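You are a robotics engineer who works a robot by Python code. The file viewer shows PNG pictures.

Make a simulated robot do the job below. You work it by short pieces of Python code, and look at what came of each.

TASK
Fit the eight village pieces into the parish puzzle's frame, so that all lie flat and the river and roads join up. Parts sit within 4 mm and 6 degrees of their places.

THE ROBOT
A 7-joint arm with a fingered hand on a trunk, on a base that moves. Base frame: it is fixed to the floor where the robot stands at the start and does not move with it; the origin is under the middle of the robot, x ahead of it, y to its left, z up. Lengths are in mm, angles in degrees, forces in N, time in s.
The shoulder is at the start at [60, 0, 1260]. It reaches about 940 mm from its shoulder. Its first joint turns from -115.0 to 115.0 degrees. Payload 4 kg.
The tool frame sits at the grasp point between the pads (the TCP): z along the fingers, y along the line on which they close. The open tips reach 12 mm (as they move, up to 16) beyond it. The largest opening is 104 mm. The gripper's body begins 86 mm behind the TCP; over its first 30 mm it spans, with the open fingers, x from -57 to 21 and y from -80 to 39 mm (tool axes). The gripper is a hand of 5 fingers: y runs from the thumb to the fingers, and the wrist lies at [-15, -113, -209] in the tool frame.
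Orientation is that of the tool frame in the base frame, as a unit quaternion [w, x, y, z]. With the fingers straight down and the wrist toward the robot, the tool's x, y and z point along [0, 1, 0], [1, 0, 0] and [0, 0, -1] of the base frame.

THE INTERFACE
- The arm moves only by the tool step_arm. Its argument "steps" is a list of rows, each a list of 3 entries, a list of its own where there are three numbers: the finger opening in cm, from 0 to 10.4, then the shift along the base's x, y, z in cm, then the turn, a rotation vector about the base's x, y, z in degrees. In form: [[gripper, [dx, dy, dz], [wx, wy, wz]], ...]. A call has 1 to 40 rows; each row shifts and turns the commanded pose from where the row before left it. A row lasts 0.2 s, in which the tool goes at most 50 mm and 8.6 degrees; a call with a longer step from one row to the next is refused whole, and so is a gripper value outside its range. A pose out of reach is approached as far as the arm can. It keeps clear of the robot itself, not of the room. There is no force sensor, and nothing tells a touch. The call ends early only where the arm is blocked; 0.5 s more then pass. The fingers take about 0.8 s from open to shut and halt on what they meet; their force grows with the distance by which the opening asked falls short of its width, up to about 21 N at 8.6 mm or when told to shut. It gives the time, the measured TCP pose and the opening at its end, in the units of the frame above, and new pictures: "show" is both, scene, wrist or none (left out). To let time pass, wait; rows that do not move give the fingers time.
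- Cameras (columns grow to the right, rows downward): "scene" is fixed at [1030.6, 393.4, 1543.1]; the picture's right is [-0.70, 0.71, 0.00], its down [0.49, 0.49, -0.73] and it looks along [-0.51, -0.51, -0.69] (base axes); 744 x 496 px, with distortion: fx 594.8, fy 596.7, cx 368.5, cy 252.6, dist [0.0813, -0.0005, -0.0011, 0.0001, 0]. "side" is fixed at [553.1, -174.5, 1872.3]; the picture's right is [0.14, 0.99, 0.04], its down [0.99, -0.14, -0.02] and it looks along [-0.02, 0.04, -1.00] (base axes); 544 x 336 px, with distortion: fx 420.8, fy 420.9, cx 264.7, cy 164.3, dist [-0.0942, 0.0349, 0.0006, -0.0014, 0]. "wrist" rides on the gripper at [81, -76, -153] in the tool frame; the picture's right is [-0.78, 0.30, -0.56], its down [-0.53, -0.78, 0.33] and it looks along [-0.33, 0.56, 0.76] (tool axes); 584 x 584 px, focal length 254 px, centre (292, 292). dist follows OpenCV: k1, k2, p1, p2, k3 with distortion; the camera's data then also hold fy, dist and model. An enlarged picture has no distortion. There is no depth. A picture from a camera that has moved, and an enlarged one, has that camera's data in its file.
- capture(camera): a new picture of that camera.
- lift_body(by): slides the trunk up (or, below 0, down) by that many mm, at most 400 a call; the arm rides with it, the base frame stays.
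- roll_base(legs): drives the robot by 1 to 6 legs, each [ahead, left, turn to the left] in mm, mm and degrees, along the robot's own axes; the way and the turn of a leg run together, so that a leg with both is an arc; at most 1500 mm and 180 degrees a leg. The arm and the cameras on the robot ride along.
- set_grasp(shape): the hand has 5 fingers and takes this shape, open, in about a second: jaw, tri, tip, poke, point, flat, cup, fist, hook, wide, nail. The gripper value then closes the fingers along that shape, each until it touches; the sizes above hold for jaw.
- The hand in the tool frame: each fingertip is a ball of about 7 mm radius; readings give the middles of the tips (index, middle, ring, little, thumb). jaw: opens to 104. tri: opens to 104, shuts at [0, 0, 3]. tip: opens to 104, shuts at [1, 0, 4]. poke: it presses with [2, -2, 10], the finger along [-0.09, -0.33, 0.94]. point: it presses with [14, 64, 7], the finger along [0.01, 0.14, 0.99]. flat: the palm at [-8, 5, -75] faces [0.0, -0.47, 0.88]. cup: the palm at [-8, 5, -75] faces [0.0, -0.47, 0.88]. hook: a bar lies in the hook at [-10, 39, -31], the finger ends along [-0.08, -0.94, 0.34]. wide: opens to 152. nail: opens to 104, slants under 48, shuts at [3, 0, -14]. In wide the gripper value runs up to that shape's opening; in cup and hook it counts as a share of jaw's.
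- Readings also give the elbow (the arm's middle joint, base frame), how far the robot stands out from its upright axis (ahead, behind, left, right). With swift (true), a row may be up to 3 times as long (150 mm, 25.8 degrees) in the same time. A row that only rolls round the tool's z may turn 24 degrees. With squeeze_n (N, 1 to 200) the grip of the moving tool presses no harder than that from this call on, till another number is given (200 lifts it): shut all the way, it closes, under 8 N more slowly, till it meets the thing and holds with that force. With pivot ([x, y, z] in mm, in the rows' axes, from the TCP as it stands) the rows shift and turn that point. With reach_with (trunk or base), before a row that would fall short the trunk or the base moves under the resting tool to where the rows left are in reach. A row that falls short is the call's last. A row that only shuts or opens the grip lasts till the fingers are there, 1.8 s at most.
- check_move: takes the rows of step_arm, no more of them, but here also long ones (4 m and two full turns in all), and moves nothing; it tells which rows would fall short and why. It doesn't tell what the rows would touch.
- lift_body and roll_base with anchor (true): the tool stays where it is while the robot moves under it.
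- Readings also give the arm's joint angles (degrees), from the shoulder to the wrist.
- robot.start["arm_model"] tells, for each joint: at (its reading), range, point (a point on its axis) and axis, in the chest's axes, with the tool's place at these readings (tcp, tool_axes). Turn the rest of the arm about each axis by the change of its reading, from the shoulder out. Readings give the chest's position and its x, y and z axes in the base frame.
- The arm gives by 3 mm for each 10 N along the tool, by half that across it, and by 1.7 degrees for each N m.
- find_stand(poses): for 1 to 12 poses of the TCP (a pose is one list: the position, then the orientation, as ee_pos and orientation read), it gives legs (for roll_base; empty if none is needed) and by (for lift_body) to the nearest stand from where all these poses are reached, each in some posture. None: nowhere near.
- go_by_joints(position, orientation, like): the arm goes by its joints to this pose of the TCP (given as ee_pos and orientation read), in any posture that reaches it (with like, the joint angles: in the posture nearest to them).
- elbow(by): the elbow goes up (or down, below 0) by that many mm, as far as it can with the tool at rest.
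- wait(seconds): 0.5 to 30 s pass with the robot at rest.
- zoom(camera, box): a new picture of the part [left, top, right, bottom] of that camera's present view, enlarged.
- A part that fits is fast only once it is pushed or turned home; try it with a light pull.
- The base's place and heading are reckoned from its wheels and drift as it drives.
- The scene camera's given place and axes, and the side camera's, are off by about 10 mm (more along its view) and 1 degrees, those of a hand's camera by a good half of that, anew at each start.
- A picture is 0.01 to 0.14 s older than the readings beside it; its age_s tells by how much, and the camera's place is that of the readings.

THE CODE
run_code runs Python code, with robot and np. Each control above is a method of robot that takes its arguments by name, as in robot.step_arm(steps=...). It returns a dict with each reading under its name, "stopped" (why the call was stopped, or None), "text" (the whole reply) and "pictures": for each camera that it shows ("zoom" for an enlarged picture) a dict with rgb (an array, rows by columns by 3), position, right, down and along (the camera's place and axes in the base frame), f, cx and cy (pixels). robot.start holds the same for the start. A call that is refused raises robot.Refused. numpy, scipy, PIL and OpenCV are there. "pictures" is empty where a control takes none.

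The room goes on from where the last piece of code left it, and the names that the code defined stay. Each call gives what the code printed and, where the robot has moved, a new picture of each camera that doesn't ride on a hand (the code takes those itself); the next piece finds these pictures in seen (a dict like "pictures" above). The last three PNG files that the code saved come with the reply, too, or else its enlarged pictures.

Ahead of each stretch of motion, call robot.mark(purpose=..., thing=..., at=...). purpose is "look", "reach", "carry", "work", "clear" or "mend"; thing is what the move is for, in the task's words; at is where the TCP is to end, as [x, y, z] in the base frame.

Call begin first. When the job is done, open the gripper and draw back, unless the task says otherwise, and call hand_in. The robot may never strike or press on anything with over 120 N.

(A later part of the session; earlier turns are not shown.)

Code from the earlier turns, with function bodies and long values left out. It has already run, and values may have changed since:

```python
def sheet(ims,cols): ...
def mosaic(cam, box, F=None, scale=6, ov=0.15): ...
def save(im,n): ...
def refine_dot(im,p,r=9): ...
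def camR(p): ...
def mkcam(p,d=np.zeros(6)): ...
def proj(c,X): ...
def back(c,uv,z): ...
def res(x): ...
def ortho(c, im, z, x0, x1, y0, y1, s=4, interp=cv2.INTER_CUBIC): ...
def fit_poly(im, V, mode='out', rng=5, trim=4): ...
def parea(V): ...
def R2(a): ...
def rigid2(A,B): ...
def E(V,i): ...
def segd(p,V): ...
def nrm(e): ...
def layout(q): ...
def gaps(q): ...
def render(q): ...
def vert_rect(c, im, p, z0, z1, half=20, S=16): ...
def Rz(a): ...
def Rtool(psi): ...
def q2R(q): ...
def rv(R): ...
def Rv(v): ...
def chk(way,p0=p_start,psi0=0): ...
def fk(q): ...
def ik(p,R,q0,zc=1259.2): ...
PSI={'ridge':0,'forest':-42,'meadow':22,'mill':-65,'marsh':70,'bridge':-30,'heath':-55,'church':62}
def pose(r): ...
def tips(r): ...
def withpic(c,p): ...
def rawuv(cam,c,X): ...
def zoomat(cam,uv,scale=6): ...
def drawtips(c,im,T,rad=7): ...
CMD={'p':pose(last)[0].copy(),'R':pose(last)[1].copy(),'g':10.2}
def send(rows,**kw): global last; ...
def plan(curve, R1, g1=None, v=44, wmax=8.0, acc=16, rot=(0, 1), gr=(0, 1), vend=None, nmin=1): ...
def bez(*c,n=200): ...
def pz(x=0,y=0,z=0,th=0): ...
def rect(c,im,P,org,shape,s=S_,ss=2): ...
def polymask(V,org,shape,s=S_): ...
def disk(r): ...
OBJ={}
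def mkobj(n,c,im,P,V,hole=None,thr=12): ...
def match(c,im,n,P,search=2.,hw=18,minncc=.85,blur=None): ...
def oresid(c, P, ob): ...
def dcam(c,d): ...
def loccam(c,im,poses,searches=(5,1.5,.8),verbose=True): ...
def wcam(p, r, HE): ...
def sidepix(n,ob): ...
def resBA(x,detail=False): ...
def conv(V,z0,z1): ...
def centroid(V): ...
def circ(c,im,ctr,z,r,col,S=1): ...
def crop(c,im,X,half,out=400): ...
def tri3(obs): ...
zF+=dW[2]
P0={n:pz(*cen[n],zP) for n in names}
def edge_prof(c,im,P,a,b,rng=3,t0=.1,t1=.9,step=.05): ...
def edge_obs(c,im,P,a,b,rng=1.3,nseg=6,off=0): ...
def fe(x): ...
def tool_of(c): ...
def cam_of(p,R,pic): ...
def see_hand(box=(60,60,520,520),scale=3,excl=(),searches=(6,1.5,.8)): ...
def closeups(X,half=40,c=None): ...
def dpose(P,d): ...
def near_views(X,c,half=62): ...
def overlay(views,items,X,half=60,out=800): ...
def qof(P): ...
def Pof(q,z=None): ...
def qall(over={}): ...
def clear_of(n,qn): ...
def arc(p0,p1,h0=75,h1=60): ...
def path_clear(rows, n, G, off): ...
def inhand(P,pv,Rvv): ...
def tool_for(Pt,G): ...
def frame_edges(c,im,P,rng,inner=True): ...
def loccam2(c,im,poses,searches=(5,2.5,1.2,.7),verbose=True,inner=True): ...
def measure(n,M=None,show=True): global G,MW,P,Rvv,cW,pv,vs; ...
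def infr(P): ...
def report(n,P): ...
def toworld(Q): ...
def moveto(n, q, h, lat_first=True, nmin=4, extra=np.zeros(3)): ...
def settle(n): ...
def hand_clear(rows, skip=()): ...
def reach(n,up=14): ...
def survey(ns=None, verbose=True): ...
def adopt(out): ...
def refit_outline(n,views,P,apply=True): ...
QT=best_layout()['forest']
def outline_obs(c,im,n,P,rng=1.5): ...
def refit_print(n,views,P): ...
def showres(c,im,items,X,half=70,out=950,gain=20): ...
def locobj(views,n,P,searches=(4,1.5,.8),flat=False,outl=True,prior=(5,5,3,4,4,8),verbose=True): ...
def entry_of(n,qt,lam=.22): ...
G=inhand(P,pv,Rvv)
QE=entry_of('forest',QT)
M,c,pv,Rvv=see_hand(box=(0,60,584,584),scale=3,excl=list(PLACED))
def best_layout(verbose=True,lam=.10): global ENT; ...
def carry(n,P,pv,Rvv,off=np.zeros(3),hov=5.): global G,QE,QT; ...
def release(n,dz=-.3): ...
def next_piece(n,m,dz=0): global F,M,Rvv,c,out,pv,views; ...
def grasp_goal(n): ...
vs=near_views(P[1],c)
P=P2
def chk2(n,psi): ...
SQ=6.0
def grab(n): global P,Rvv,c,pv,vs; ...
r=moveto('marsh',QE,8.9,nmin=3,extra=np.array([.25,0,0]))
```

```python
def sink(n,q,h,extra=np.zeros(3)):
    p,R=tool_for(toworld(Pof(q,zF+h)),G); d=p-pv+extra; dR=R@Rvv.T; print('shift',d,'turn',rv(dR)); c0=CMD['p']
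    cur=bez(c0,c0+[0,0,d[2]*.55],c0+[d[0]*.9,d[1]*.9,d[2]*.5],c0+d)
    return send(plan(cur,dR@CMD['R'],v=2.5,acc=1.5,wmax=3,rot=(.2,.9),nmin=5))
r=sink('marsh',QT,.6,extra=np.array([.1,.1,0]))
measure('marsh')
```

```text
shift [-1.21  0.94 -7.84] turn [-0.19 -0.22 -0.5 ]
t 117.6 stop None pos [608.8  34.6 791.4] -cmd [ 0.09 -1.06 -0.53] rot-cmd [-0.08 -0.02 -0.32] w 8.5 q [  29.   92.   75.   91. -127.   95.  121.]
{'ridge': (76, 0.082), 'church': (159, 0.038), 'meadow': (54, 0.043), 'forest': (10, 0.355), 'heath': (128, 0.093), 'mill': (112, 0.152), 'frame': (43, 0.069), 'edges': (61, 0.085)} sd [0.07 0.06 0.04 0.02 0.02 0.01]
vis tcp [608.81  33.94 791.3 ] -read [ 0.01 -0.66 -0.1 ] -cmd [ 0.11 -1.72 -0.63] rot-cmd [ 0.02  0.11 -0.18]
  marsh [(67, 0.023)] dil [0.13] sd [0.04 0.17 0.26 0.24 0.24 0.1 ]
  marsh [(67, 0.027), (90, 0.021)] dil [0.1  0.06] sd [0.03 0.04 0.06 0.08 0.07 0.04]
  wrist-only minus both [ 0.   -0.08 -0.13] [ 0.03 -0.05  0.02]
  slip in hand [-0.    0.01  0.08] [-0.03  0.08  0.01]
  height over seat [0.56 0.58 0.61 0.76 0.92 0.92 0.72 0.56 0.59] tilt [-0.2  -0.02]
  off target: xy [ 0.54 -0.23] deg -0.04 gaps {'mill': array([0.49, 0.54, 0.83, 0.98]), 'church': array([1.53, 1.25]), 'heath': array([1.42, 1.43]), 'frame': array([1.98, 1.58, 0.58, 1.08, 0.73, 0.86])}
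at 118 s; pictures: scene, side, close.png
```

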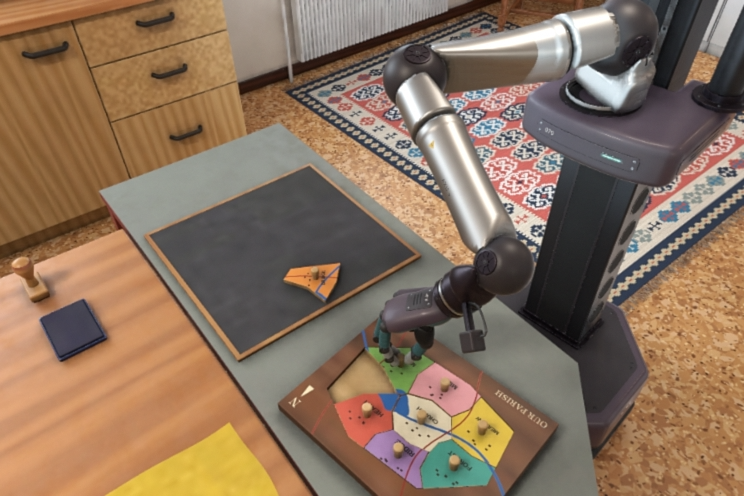

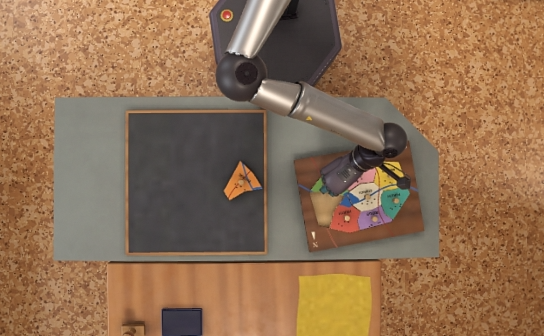

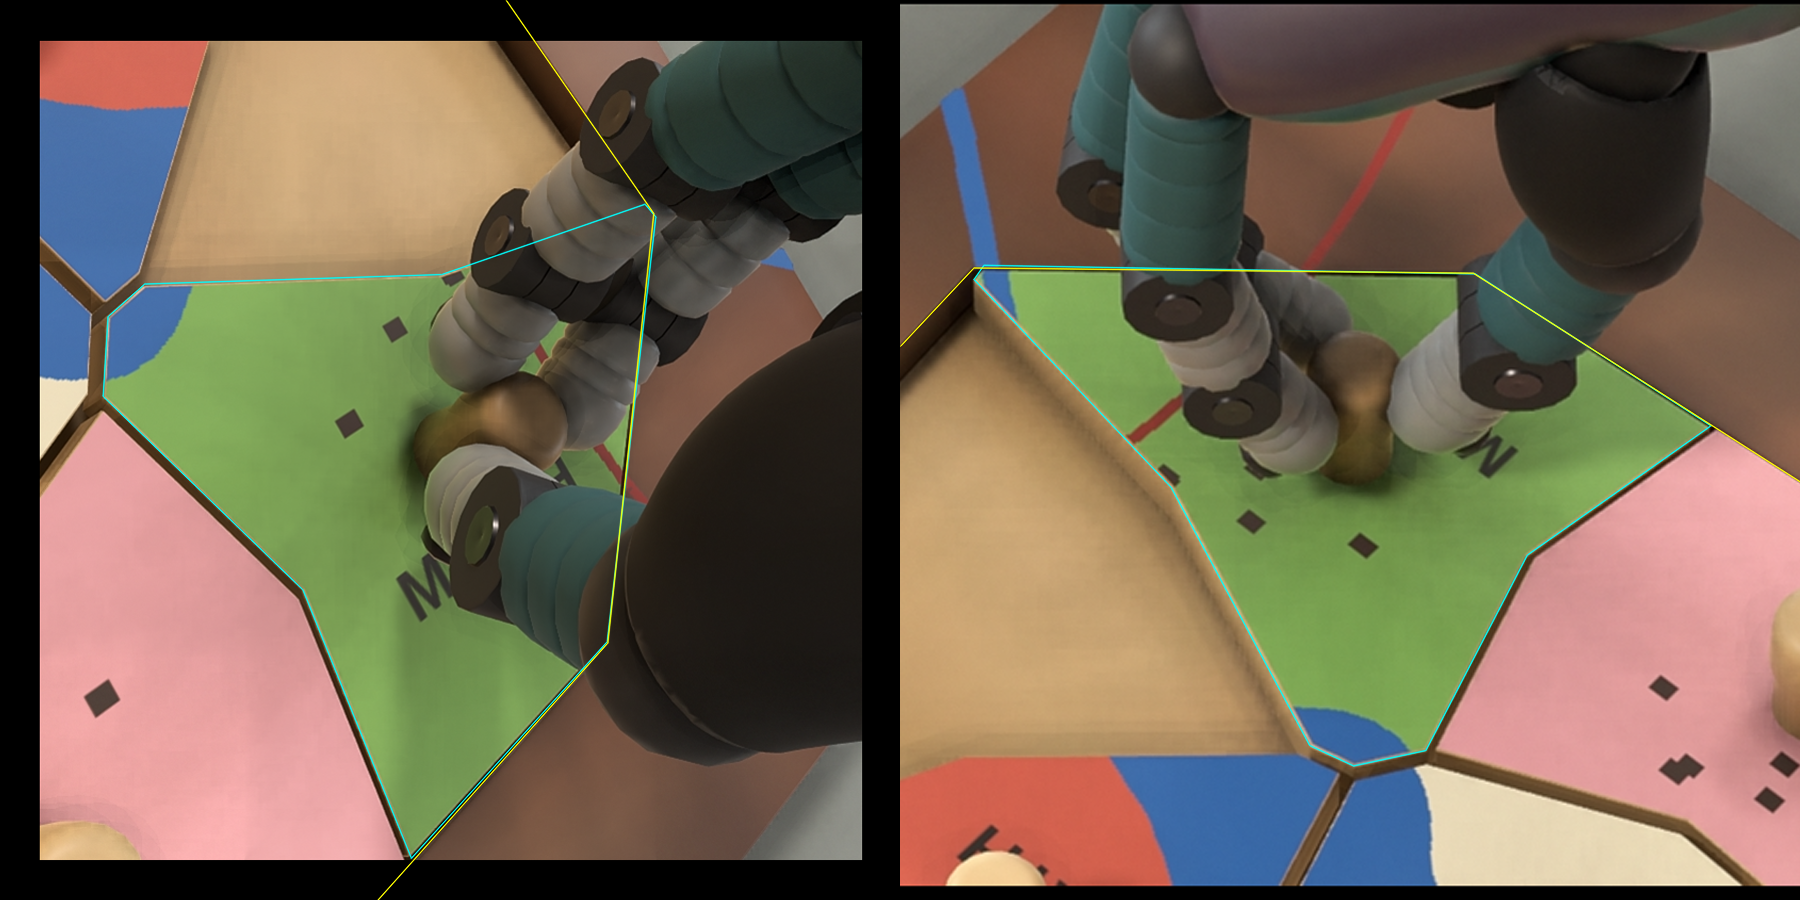

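```python
send([[0,[-.06,.02,-.02],[0,0,0]],[0,[0,0,-.045],[0,0,0]]])
PSI['bridge']=-48
next_piece('marsh','bridge',0)
```

```text
t 118.0 stop None pos [608.7  34.7 791.4] -cmd [ 0.59 -1.16  0.12] rot-cmd [-0.08 -0.02 -0.32] w 8.5 q [  29.   92.   75.   91. -127.   95.  121.]
t 119.7 stop None pos [608.3  34.6 790.9] -cmd [ 0.19 -1.26 -0.38] rot-cmd [-0.08 -0.02 -0.32] w 28.1 q [  29.   92.   75.   91. -127.   95.  121.]
{'ridge': (76, 0.085), 'church': (159, 0.037), 'meadow': (54, 0.043), 'forest': (10, 0.354), 'heath': (128, 0.097), 'mill': (112, 0.15), 'frame': (46, 0.07), 'edges': (58, 0.089)} sd [0.07 0.06 0.04 0.02 0.02 0.01]
vis tcp [608.38  33.98 790.73] -read [ 0.08 -0.62 -0.17] -cmd [ 0.28 -1.88 -0.55] rot-cmd [ 0.03  0.1  -0.17]
  marsh [(83, 0.014)] dil [0.16] sd [0.03 0.15 0.22 0.1  0.19 0.08]
  marsh [(81, 0.023), (90, 0.026)] dil [0.12 0.08] sd [0.02 0.03 0.05 0.06 0.07 0.03]
  wrist-only minus both [-0.01 -0.14 -0.2 ] [ 0.02  0.07 -0.  ]
  slip in hand [ 0.08  0.34 -0.1 ] [0.21 0.07 0.44]
  height over seat [ 0.02  0.01  0.01  0.01 -0.   -0.    0.05  0.06  0.04] tilt [0.02 0.04]
  off target: xy [0.2  0.15] deg 0.42 gaps {'mill': array([0.47, 0.23, 0.29, 0.15]), 'church': array([1.23, 1.04]), 'heath': array([1.78, 1.84]), 'frame': array([2.5 , 2.07, 1.04, 0.95, 0.46, 0.24])}
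10 rows, clearance 3.4793623524491757 every row is in reach
t 122.9 stop None pos [ 575.8 -203.5  799.6] -cmd [0.71 0.81 0.26] rot-cmd [-0.15  0.07 -0.16] w 29.8 q [  64.   88.   72.   98. -130.   71.   95.]
{'bridge': (57, 0.011), 'edges': (4, 0.012)} sd [0.84 0.72 0.3  0.21 0.23 0.11]
vis tcp - goal [ 2.84  0.76 13.16] -cmd [ 1.04 -0.24 -0.24]
frame moved [-0.02  0.02  0.  ] 0.011
ridge moved [-0.    0.    0.06] [-0.04 -0.02  0.  ] height 0.03 0.1
forest moved [-0.   -0.    0.17] [-0.24  0.1   0.  ] height 0.0 0.35
meadow moved [-0.   -0.    0.02] [-0.06  0.17  0.  ] height -0.11 0.18
mill moved [-0.   -0.01 -0.09] [ 0.1 -0.2  0. ] height -0.26 0.07
church moved [-0.   -0.   -0.05] [-0.   -0.13 -0.  ] height -0.14 0.03
heath moved [-0.    0.   -0.02] [ 0.08 -0.07  0.01] height -0.08 0.08
marsh moved [-0.02 -0.05  0.01] [-0.   -0.01  0.01] height -0.1 -0.09
ridge {'forest': array([1.02, 1.03, 1.04, 1.09]), 'church': array([0.6 , 0.62, 0.26, 0.29]), 'heath': array([0.96, 1.02, 0.8 , 0.74]), 'frame': array([0.53, 0.76, 0.78, 0.8 ])}
forest {'meadow': array([0.68, 0.92, 0.94, 1.  ]), 'church': array([0.07, 0.21, 0.14, 0.65]), 'ridge': array([1.02, 1.03, 1.04, 1.09]), 'frame': array([ 0.05,  0.15, -0.03, -0.03])}
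meadow {'mill': array([0.99, 0.89, 1.42, 1.48]), 'church': array([0.64, 0.28]), 'forest': array([0.68, 0.92, 0.94, 1.  ]), 'frame': array([-0.  ,  0.01,  1.19,  1.13])}
mill {'marsh': array([0.52, 0.28, 0.32, 0.18]), 'church': array([1.58, 1.9 , 2.1 , 2.47]), 'meadow': array([0.99, 0.89, 1.42, 1.48]), 'frame': array([0.25, 0.36, 0.21, 0.21])}
church {'mill': array([1.58, 1.9 , 2.1 , 2.47]), 'meadow': array([0.64, 0.28]), 'forest': array([0.07, 0.21, 0.14, 0.65]), 'ridge': array([0.6 , 0.62, 0.26, 0.29]), 'heath': array([1.72, 1.91, 1.75, 1.85]), 'marsh': array([1.29, 1.09])}
heath {'ridge': array([0.96, 1.02, 0.8 , 0.74]), 'church': array([1.72, 1.91, 1.75, 1.85]), 'marsh': array([1.81, 1.87]), 'frame': array([0.4 , 0.43, 0.45, 0.23])}
marsh {'mill': array([0.52, 0.28, 0.32, 0.18]), 'church': array([1.29, 1.09]), 'heath': array([1.81, 1.87]), 'frame': array([2.45, 2.02, 1.  , 0.9 , 0.44, 0.21])}
{'bridge': (0.99, 0.99, array([ 0., -0., -0.]))}
at 123 s; pictures: scene, side, close.png, top.png
```

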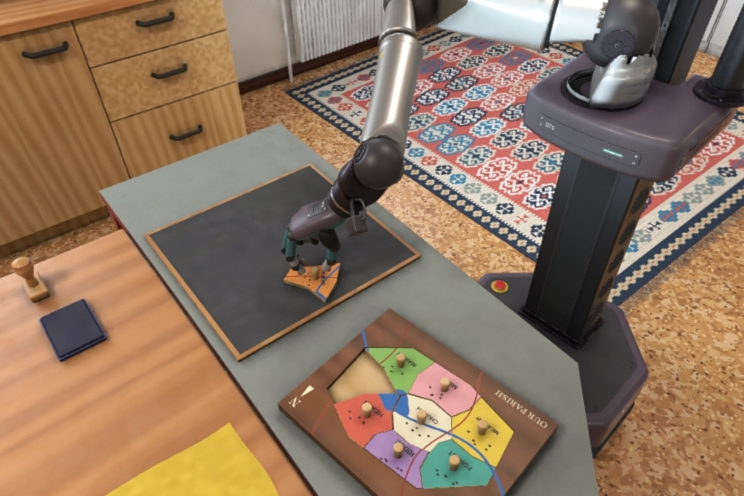

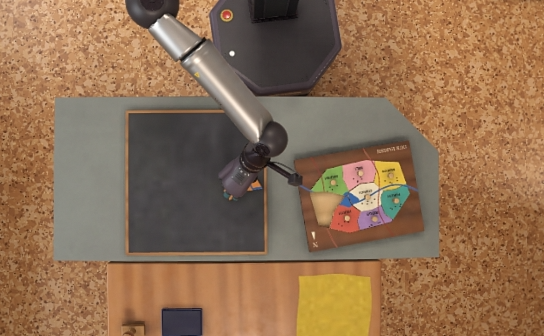

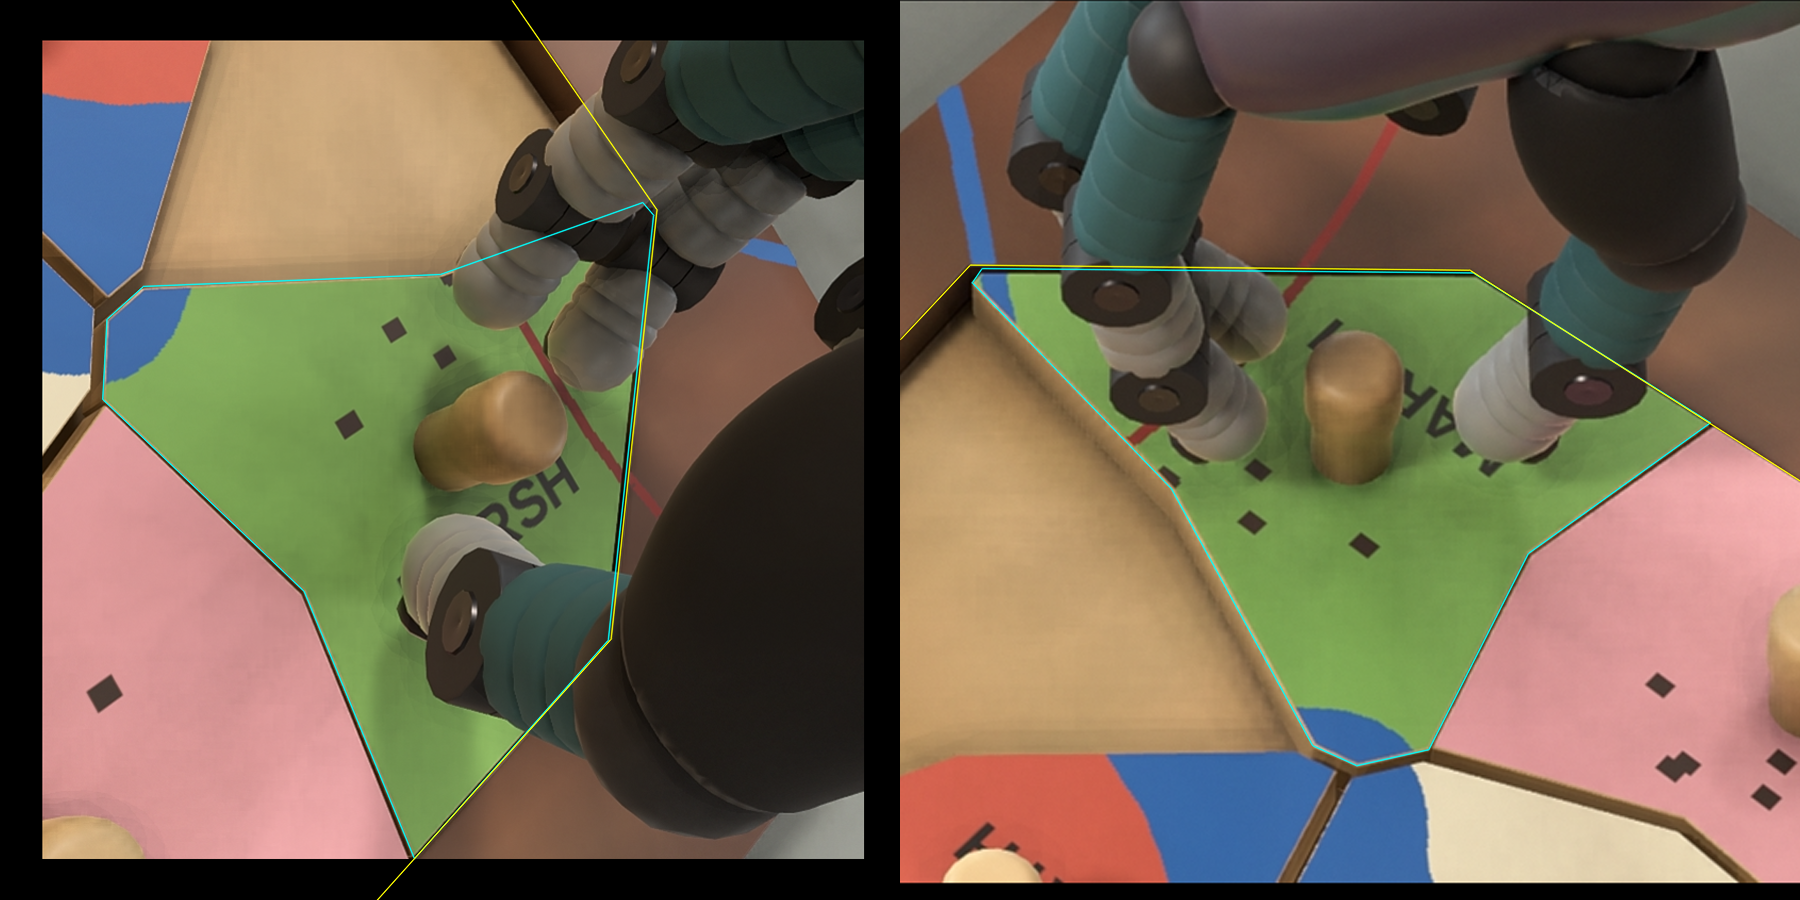

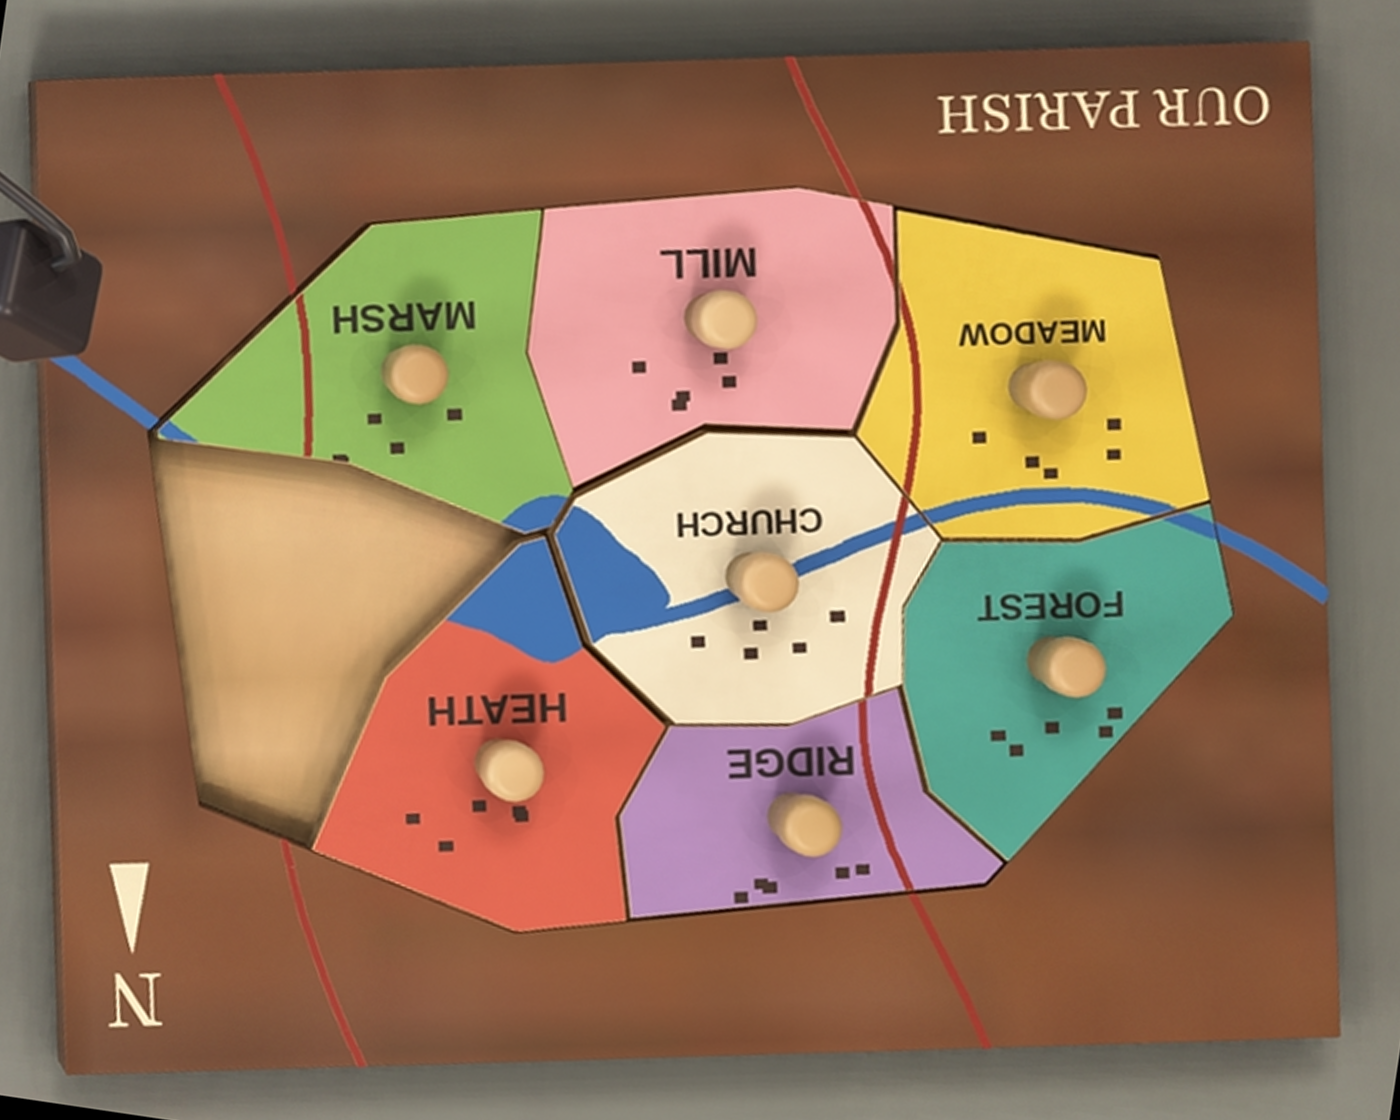

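```python
grab('bridge')
```

```text
shift [ -2.84  -0.76 -13.16]
t 126.1 stop None pos [ 572.5 -204.6  785.3] -cmd [ 0.25  0.47 -0.88] rot-cmd [-0.15  0.07 -0.16] w 9.6 q [  64.   89.   70.   98. -132.   70.   96.]
[[7.5, 10.8, 3.7], [-9.3, 7.7, 3.2], [-25.3, -7.6, -62.1], [-36.3, -7.0, -68.0], [-0.6, -12.1, 2.4]]
  bridge [(113, 0.03)] dil [0.16] sd [0.03 0.12 0.2  0.14 0.1  0.05]
piece moved [0.78 1.05 0.2 ] [-0.02 -0.05  2.11] in hand [ 0.04  1.04 18.8 ]
at 126 s; pictures: scene, side, close.png
```

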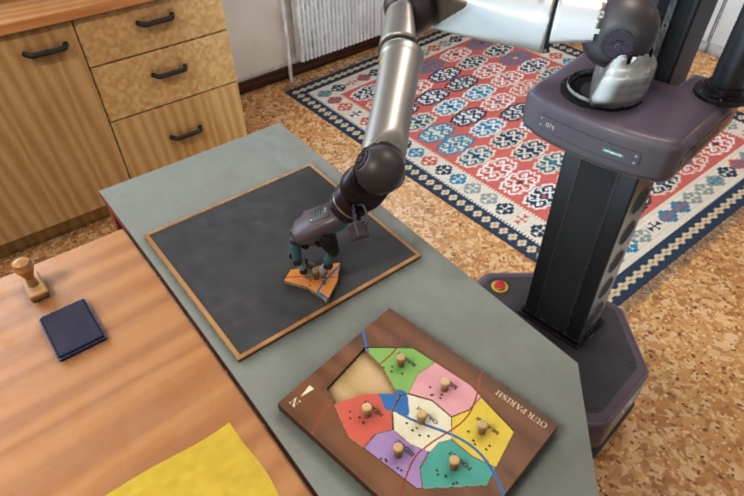

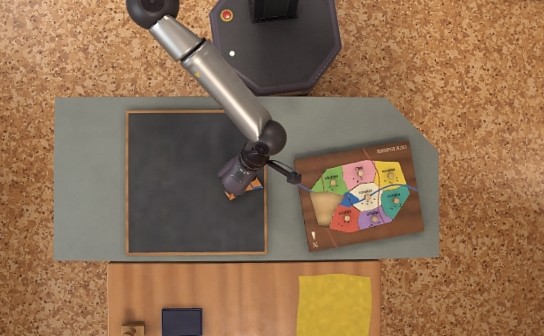

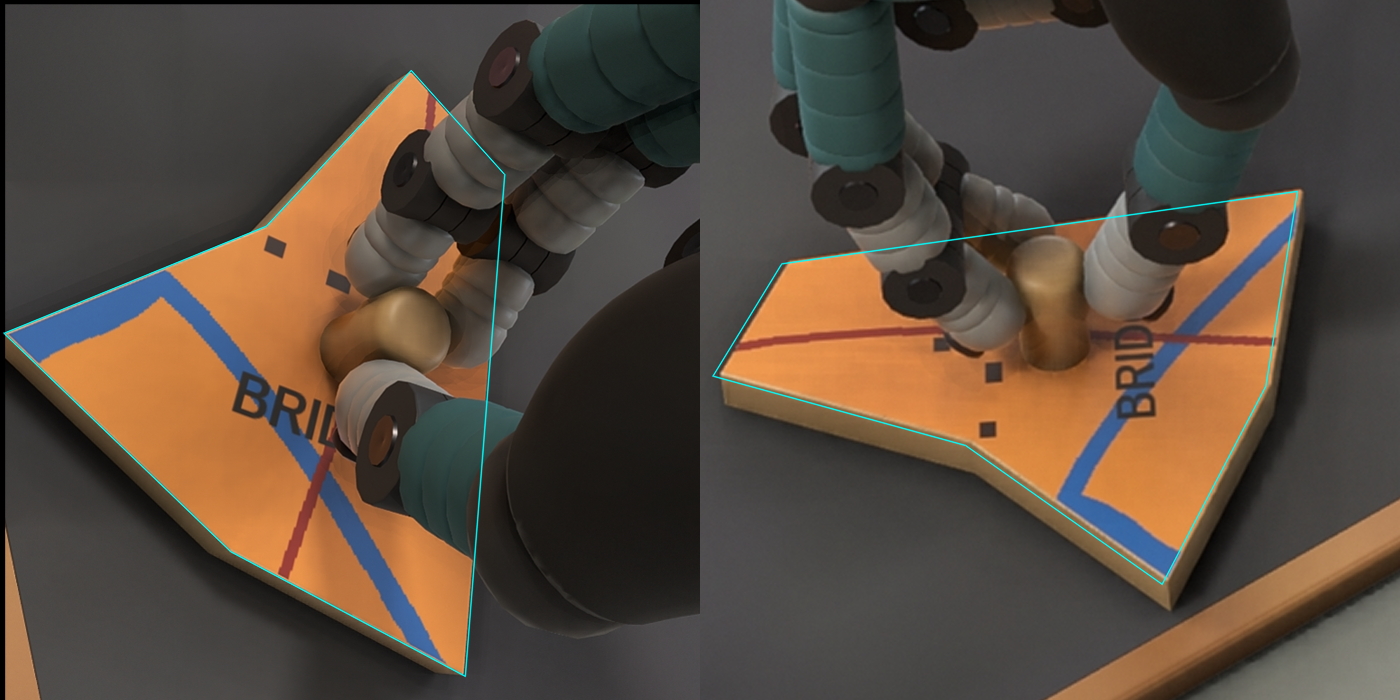

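```python
r=carry('bridge',P,pv,Rvv,off=np.array([-.8,-1.5,0.]),hov=5.5); print(r['fingertips'])
measure('bridge')
```

```text
{'bridge': (0.99, 0.99, array([ 0., -0., -0.]))}
target 44.40793603124556 [668.77   4.44] {'marsh': array([1.64, 1.5 , 1.17, 1.04]), 'heath': array([1.3 , 1.55, 1.07, 1.27]), 'frame': array([1.31, 1.31, 1.22, 0.99])} 
entry 44.40813295647306 [668.77   4.44] {'marsh': array([1.64, 1.5 , 1.17, 1.04]), 'heath': array([1.3 , 1.55, 1.07, 1.27]), 'frame': array([1.31, 1.31, 1.22, 0.99])}
11 rows, clearance 22.001544962121628 every row is in reach
t 128.9 stop None pos [668.5   7.  802.6] -cmd [-0.05  0.93 -0.68] rot-cmd [ 0.09  0.06 -0.3 ] w 7.8 q [  43.   90.   75.   89. -125.   55.   67.]
[[8.4, 11.8, 4.4], [-8.9, 9.4, 4.1], [-24.4, -5.3, -62.9], [-36.9, -7.4, -68.4], [0.0, -12.4, 2.9]]
{'ridge': (108, 0.066), 'marsh': (146, 0.07), 'church': (162, 0.038), 'meadow': (6, 0.11), 'forest': (40, 0.191), 'heath': (110, 0.068), 'mill': (84, 0.134), 'frame': (27, 0.024), 'edges': (67, 0.091)} sd [0.07 0.08 0.03 0.02 0.02 0.01]
vis tcp [667.16   4.88 803.66] -read [-1.34 -2.12  1.06] -cmd [-1.39 -1.19  0.39] rot-cmd [ 0.23  0.13 -0.16]
  bridge [(114, 0.017)] dil [0.14] sd [0.07 0.1  0.2  0.12 0.09 0.05]
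  bridge [(114, 0.019), (119, 0.027)] dil [0.12 0.1 ] sd [0.01 0.02 0.03 0.05 0.07 0.03]
  wrist-only minus both [ 0.05 -0.09 -0.16] [-0.06  0.01 -0.02]
  slip in hand [-0.08  0.25 -0.41] [1.66 1.15 4.  ]
  height over seat [13.   14.55 15.79 13.98 12.49 11.75] tilt [1.96 1.21]
  off target: xy [-0.66  0.67] deg 3.96 gaps {'marsh': array([-2.54,  0.6 , -0.21,  2.94]), 'heath': array([ 4.78,  1.76,  0.14, -2.92]), 'frame': array([ 4.21,  2.25,  5.33, -1.17])}
at 129 s; pictures: scene, side, close.png
```

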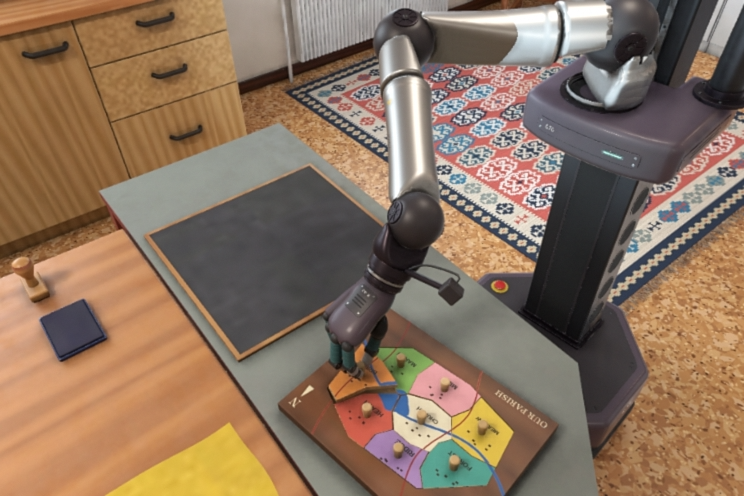

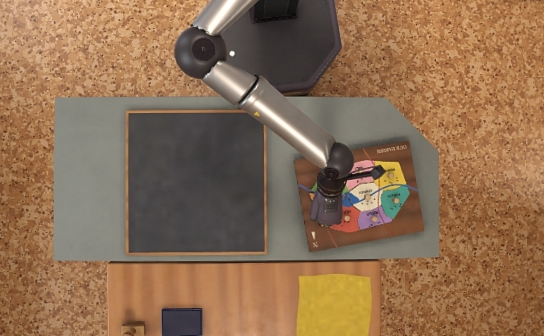

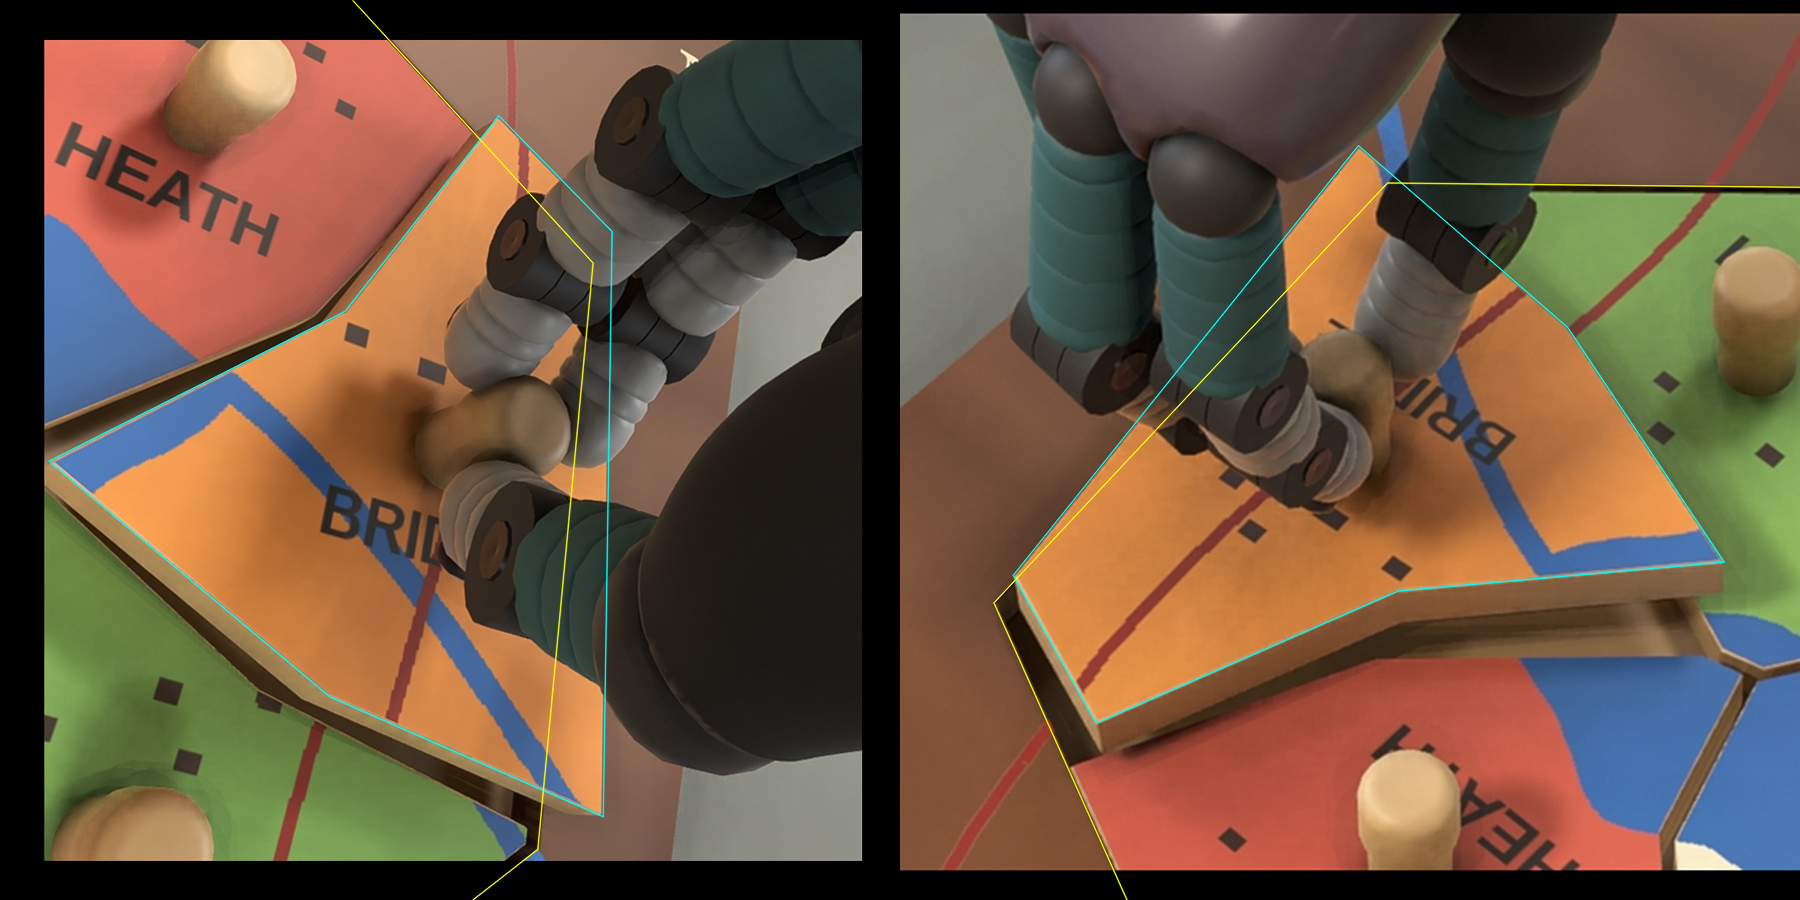

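```python
r=moveto('bridge',QE,9.4,nmin=4,extra=np.array([.15,0,0]))
measure('bridge')
```

```text
shift [ 0.43  0.08 -4.1 ] turn [-2.   -1.15 -3.97]
t 130.3 stop None pos [669.5   4.7 798.2] -cmd [ 0.52 -1.45 -0.97] rot-cmd [ 0.24 -0.17 -0.14] w 7.8 q [  41.   90.   74.   89. -129.   58.   74.]
{'ridge': (107, 0.068), 'marsh': (144, 0.076), 'church': (146, 0.032), 'forest': (29, 0.199), 'heath': (108, 0.07), 'mill': (82, 0.145), 'frame': (33, 0.026), 'edges': (61, 0.085)} sd [0.06 0.07 0.04 0.02 0.02 0.01]
vis tcp [668.57   4.61 799.2 ] -read [-0.93 -0.09  1.  ] -cmd [-0.41 -1.54  0.02] rot-cmd [ 0.19 -0.    0.05]
  bridge [(116, 0.018)] dil [0.15] sd [0.07 0.11 0.19 0.12 0.09 0.05]
  bridge [(116, 0.019), (117, 0.026)] dil [0.12 0.09] sd [0.01 0.02 0.03 0.05 0.07 0.03]
  wrist-only minus both [ 0.05 -0.09 -0.16] [-0.08  0.02 -0.03]
  slip in hand [-0.02  0.01 -0.01] [0.09 0.05 0.02]
  height over seat [8.97 9.   9.04 9.05 9.08 9.06] tilt [ 0.03 -0.05]
  off target: xy [ 1.14 -0.35] deg 0.23 gaps {'marsh': array([2.67, 2.71, 2.33, 2.39]), 'heath': array([0.94, 1.  , 0.92, 0.93]), 'frame': array([0.21, 0.1 , 0.89, 0.3 ])}
at 130 s; pictures: scene, side, close.png
```

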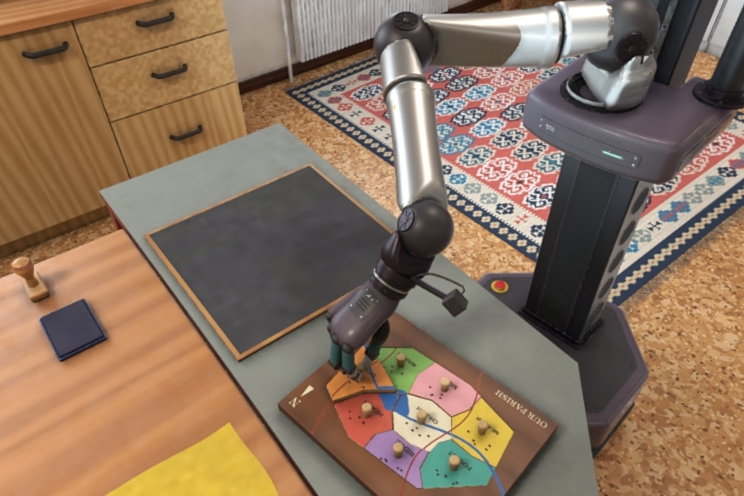

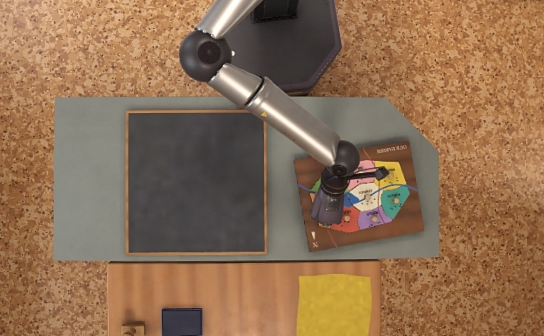

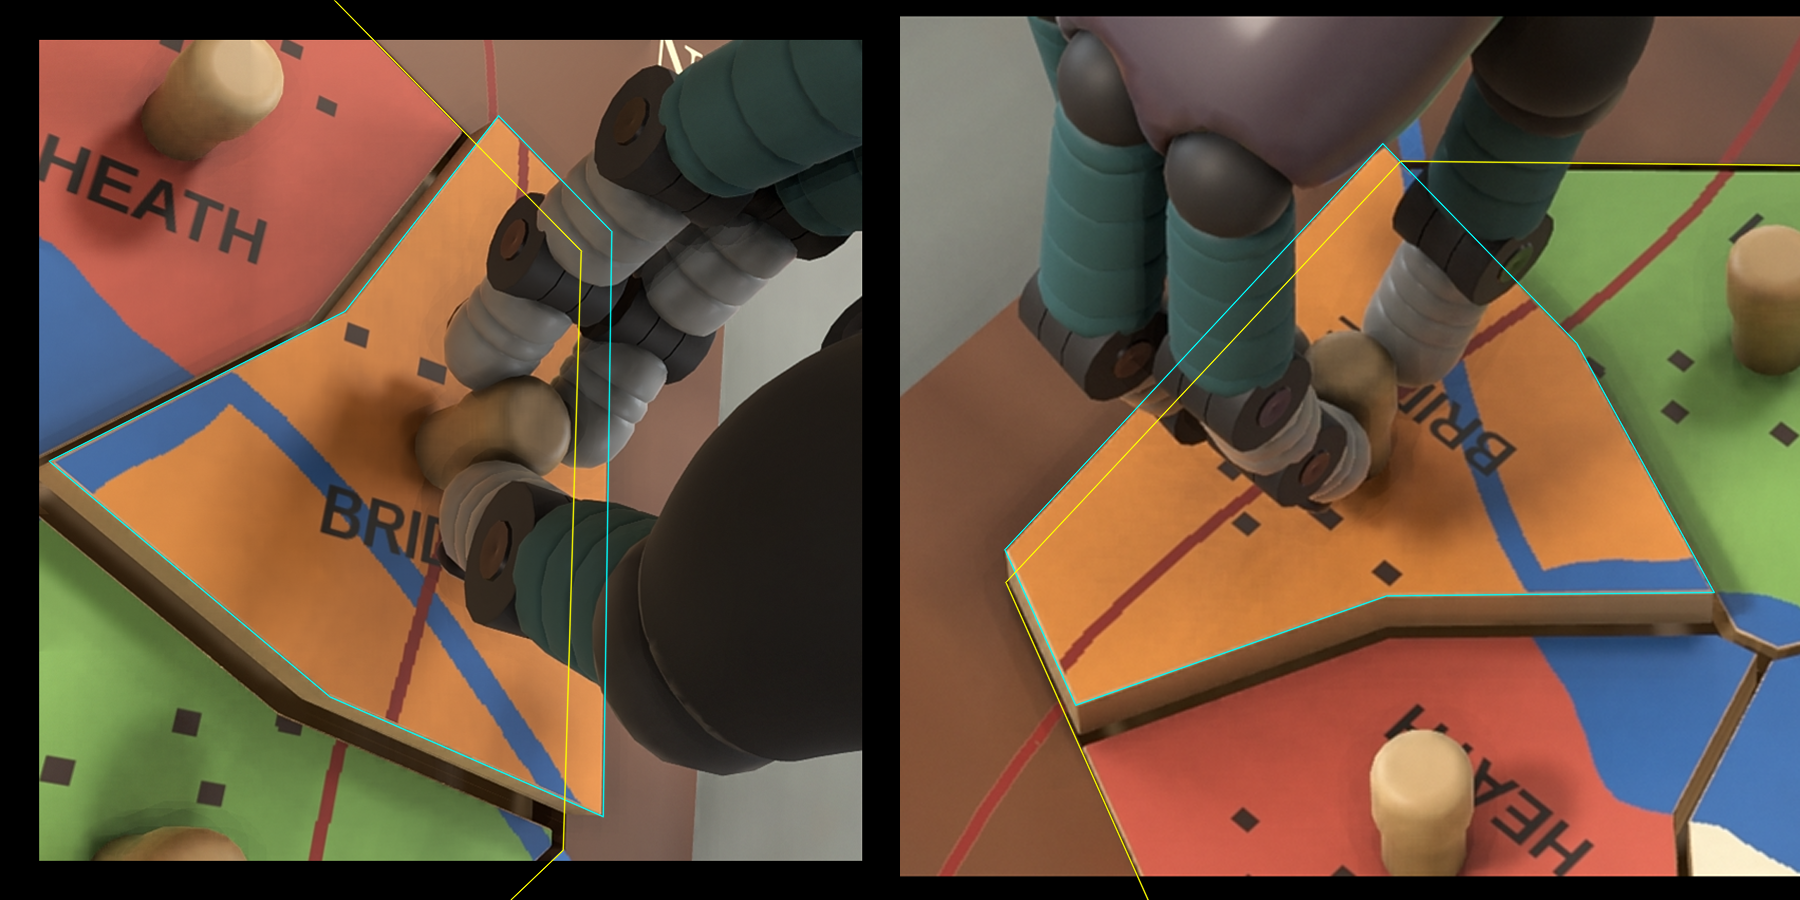

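```python
r=moveto('bridge',QE,4.5,nmin=4,extra=np.array([.35,.1,0]))
measure('bridge')
```

```text
shift [-0.77  0.47 -4.53] turn [-0.03  0.05 -0.23]
t 131.3 stop None pos [668.3   6.2 794.9] -cmd [ 0.09 -0.41  0.26] rot-cmd [ 0.2  -0.15 -0.49] w 7.8 q [  41.   90.   73.   89. -130.   59.   75.]
{'ridge': (106, 0.058), 'marsh': (141, 0.065), 'church': (147, 0.027), 'forest': (29, 0.206), 'heath': (97, 0.1), 'mill': (83, 0.154), 'frame': (36, 0.036), 'edges': (61, 0.113)} sd [0.06 0.07 0.03 0.02 0.02 0.01]
vis tcp [667.5    5.36 795.13] -read [-0.8  -0.84  0.23] -cmd [-0.71 -1.26  0.49] rot-cmd [ 0.19 -0.06 -0.24]
  bridge [(116, 0.019)] dil [0.12] sd [0.06 0.11 0.19 0.1  0.08 0.05]
  bridge [(117, 0.021), (123, 0.032)] dil [0.11 0.1 ] sd [0.01 0.02 0.03 0.04 0.06 0.03]
  wrist-only minus both [ 0.02 -0.03 -0.06] [ 0.02  0.02 -0.  ]
  slip in hand [0.86 1.41 0.37] [ 4.79 -3.43 -2.56]
  height over seat [-0.25  4.1   8.89  7.98  8.91  6.05] tilt [ 4.71 -3.6 ]
  off target: xy [0.94 1.79] deg -2.91 gaps {'marsh': array([4.26, 1.7 , 2.56, 0.02]), 'heath': array([-4.08, -1.43, -1.5 ,  1.1 ]), 'frame': array([-0.25,  1.19,  1.29,  5.67])}
at 131 s; pictures: scene, side, close.png
```

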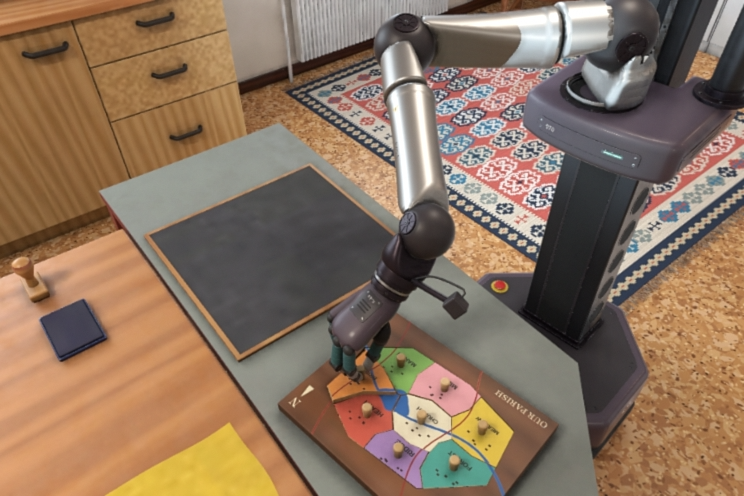

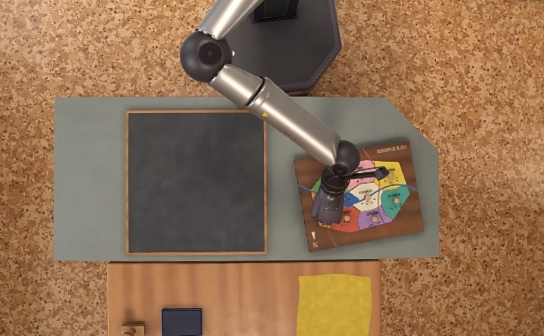

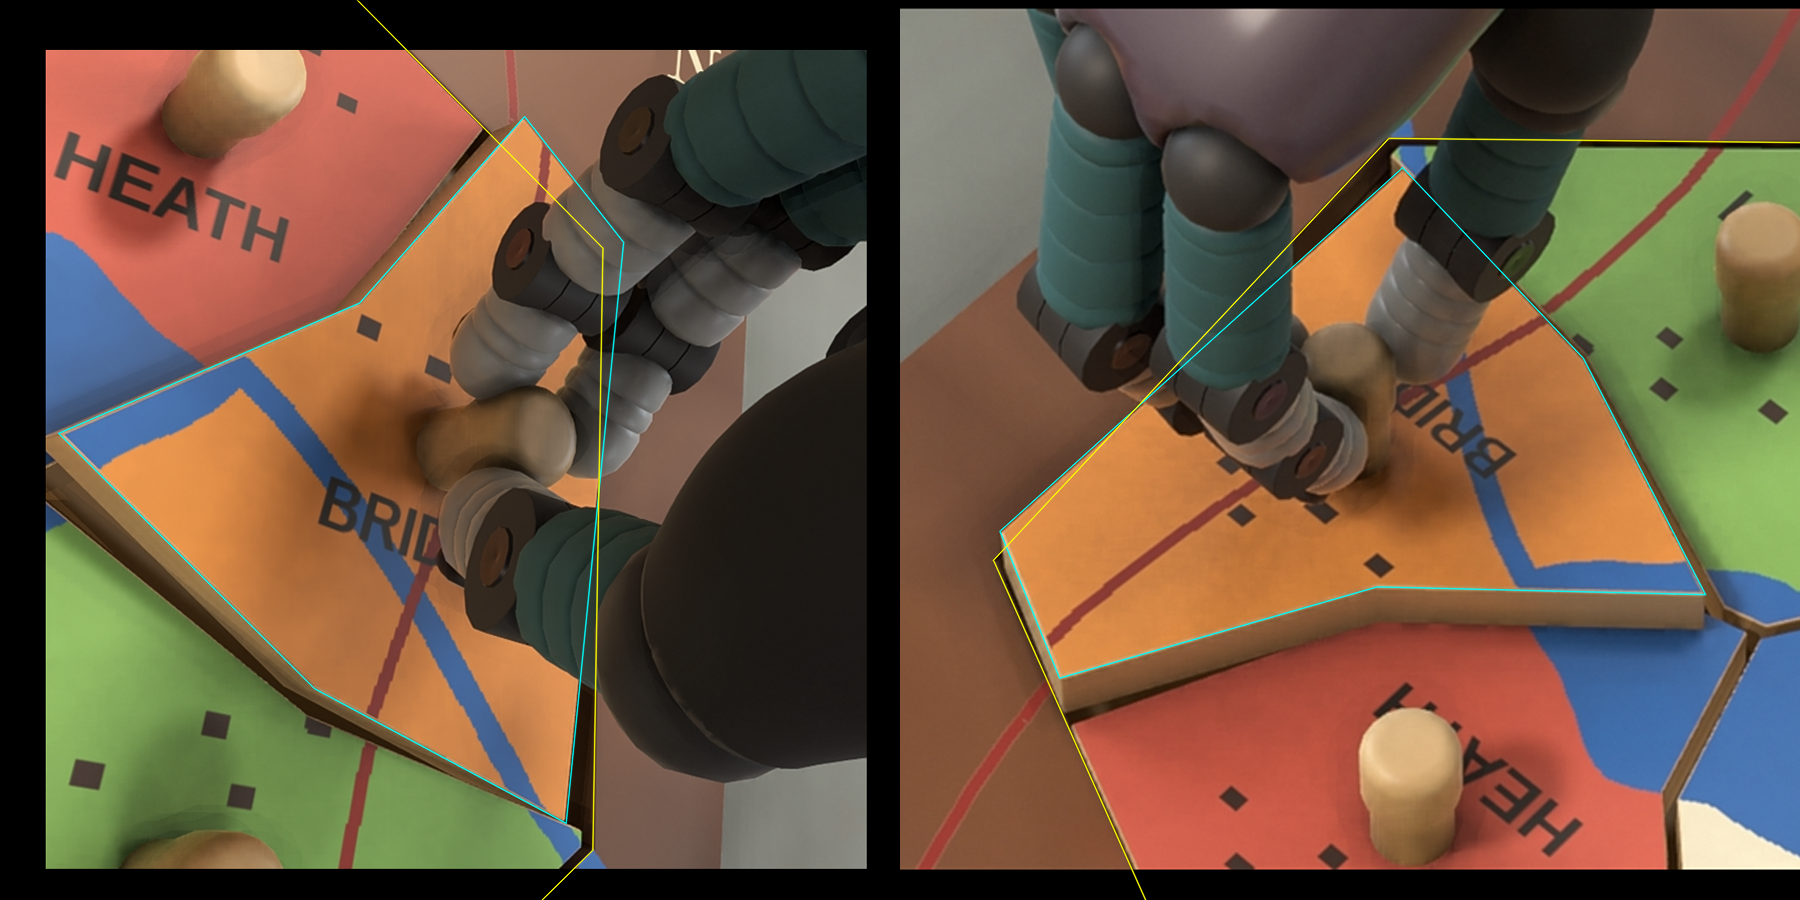

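```python
robot.mark(purpose='mend',thing='bridge piece',at=[668,5,802])
p,R=tool_for(toworld(Pof(QE,zF+12.)),G); w_=rv(R@Rvv.T)*.85; R1=Rv(w_)@Rvv
p=toworld(Pof(QE,zF+12.))[1]-R1@G[1]; d=p-pv; print(d,w_); c0=CMD['p']
r=send(plan(bez(c0,c0+[0,0,d[2]*.6],c0+d),Rv(w_)@CMD['R'],v=6,acc=2.5,wmax=2.5,rot=(.1,1),nmin=5)); print(r['fingertips'])
measure('bridge')
```

```text
[ 0.05 -0.52  6.77] [-4.08  2.95  2.42]
t 132.7 stop None pos [669.3   5.7 800.2] -cmd [ 1.04 -0.4  -1.22] rot-cmd [ 0.05  0.3  -0.52] w 8.2 q [  38.   88.   72.   87. -125.   61.   69.]
[[8.3, 10.7, 4.4], [-8.1, 8.0, 3.6], [-24.4, -5.3, -62.9], [-36.8, -6.1, -67.4], [-0.2, -11.8, 2.8]]
{'ridge': (108, 0.054), 'marsh': (144, 0.079), 'church': (145, 0.028), 'forest': (27, 0.19), 'heath': (120, 0.073), 'mill': (78, 0.191), 'frame': (37, 0.043), 'edges': (62, 0.143)} sd [0.06 0.07 0.04 0.02 0.02 0.01]
vis tcp [668.37   5.09 800.04] -read [-0.93 -0.61 -0.16] -cmd [ 0.11 -1.   -1.38] rot-cmd [ 0.17  0.19 -0.28]
  bridge [(113, 0.017)] dil [0.14] sd [0.06 0.13 0.2  0.12 0.09 0.05]
  bridge [(113, 0.021), (105, 0.024)] dil [0.11 0.09] sd [0.01 0.02 0.03 0.05 0.07 0.03]
  wrist-only minus both [ 0.06 -0.13 -0.19] [-0.04 -0.02 -0.01]
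  slip in hand [-0.35 -0.69 -0.11] [-1.8   1.37  0.8 ]
  height over seat [11.54 10.52  9.34  9.34  8.86  9.57] tilt [-1.1  1.1]
  off target: xy [ 0.39 -0.44] deg 0.33 gaps {'marsh': array([1.82, 1.95, 1.44, 1.58]), 'heath': array([1.85, 1.83, 1.49, 1.43]), 'frame': array([1.01, 0.85, 0.85, 0.1 ])}
at 133 s; pictures: scene, side, close.png
```

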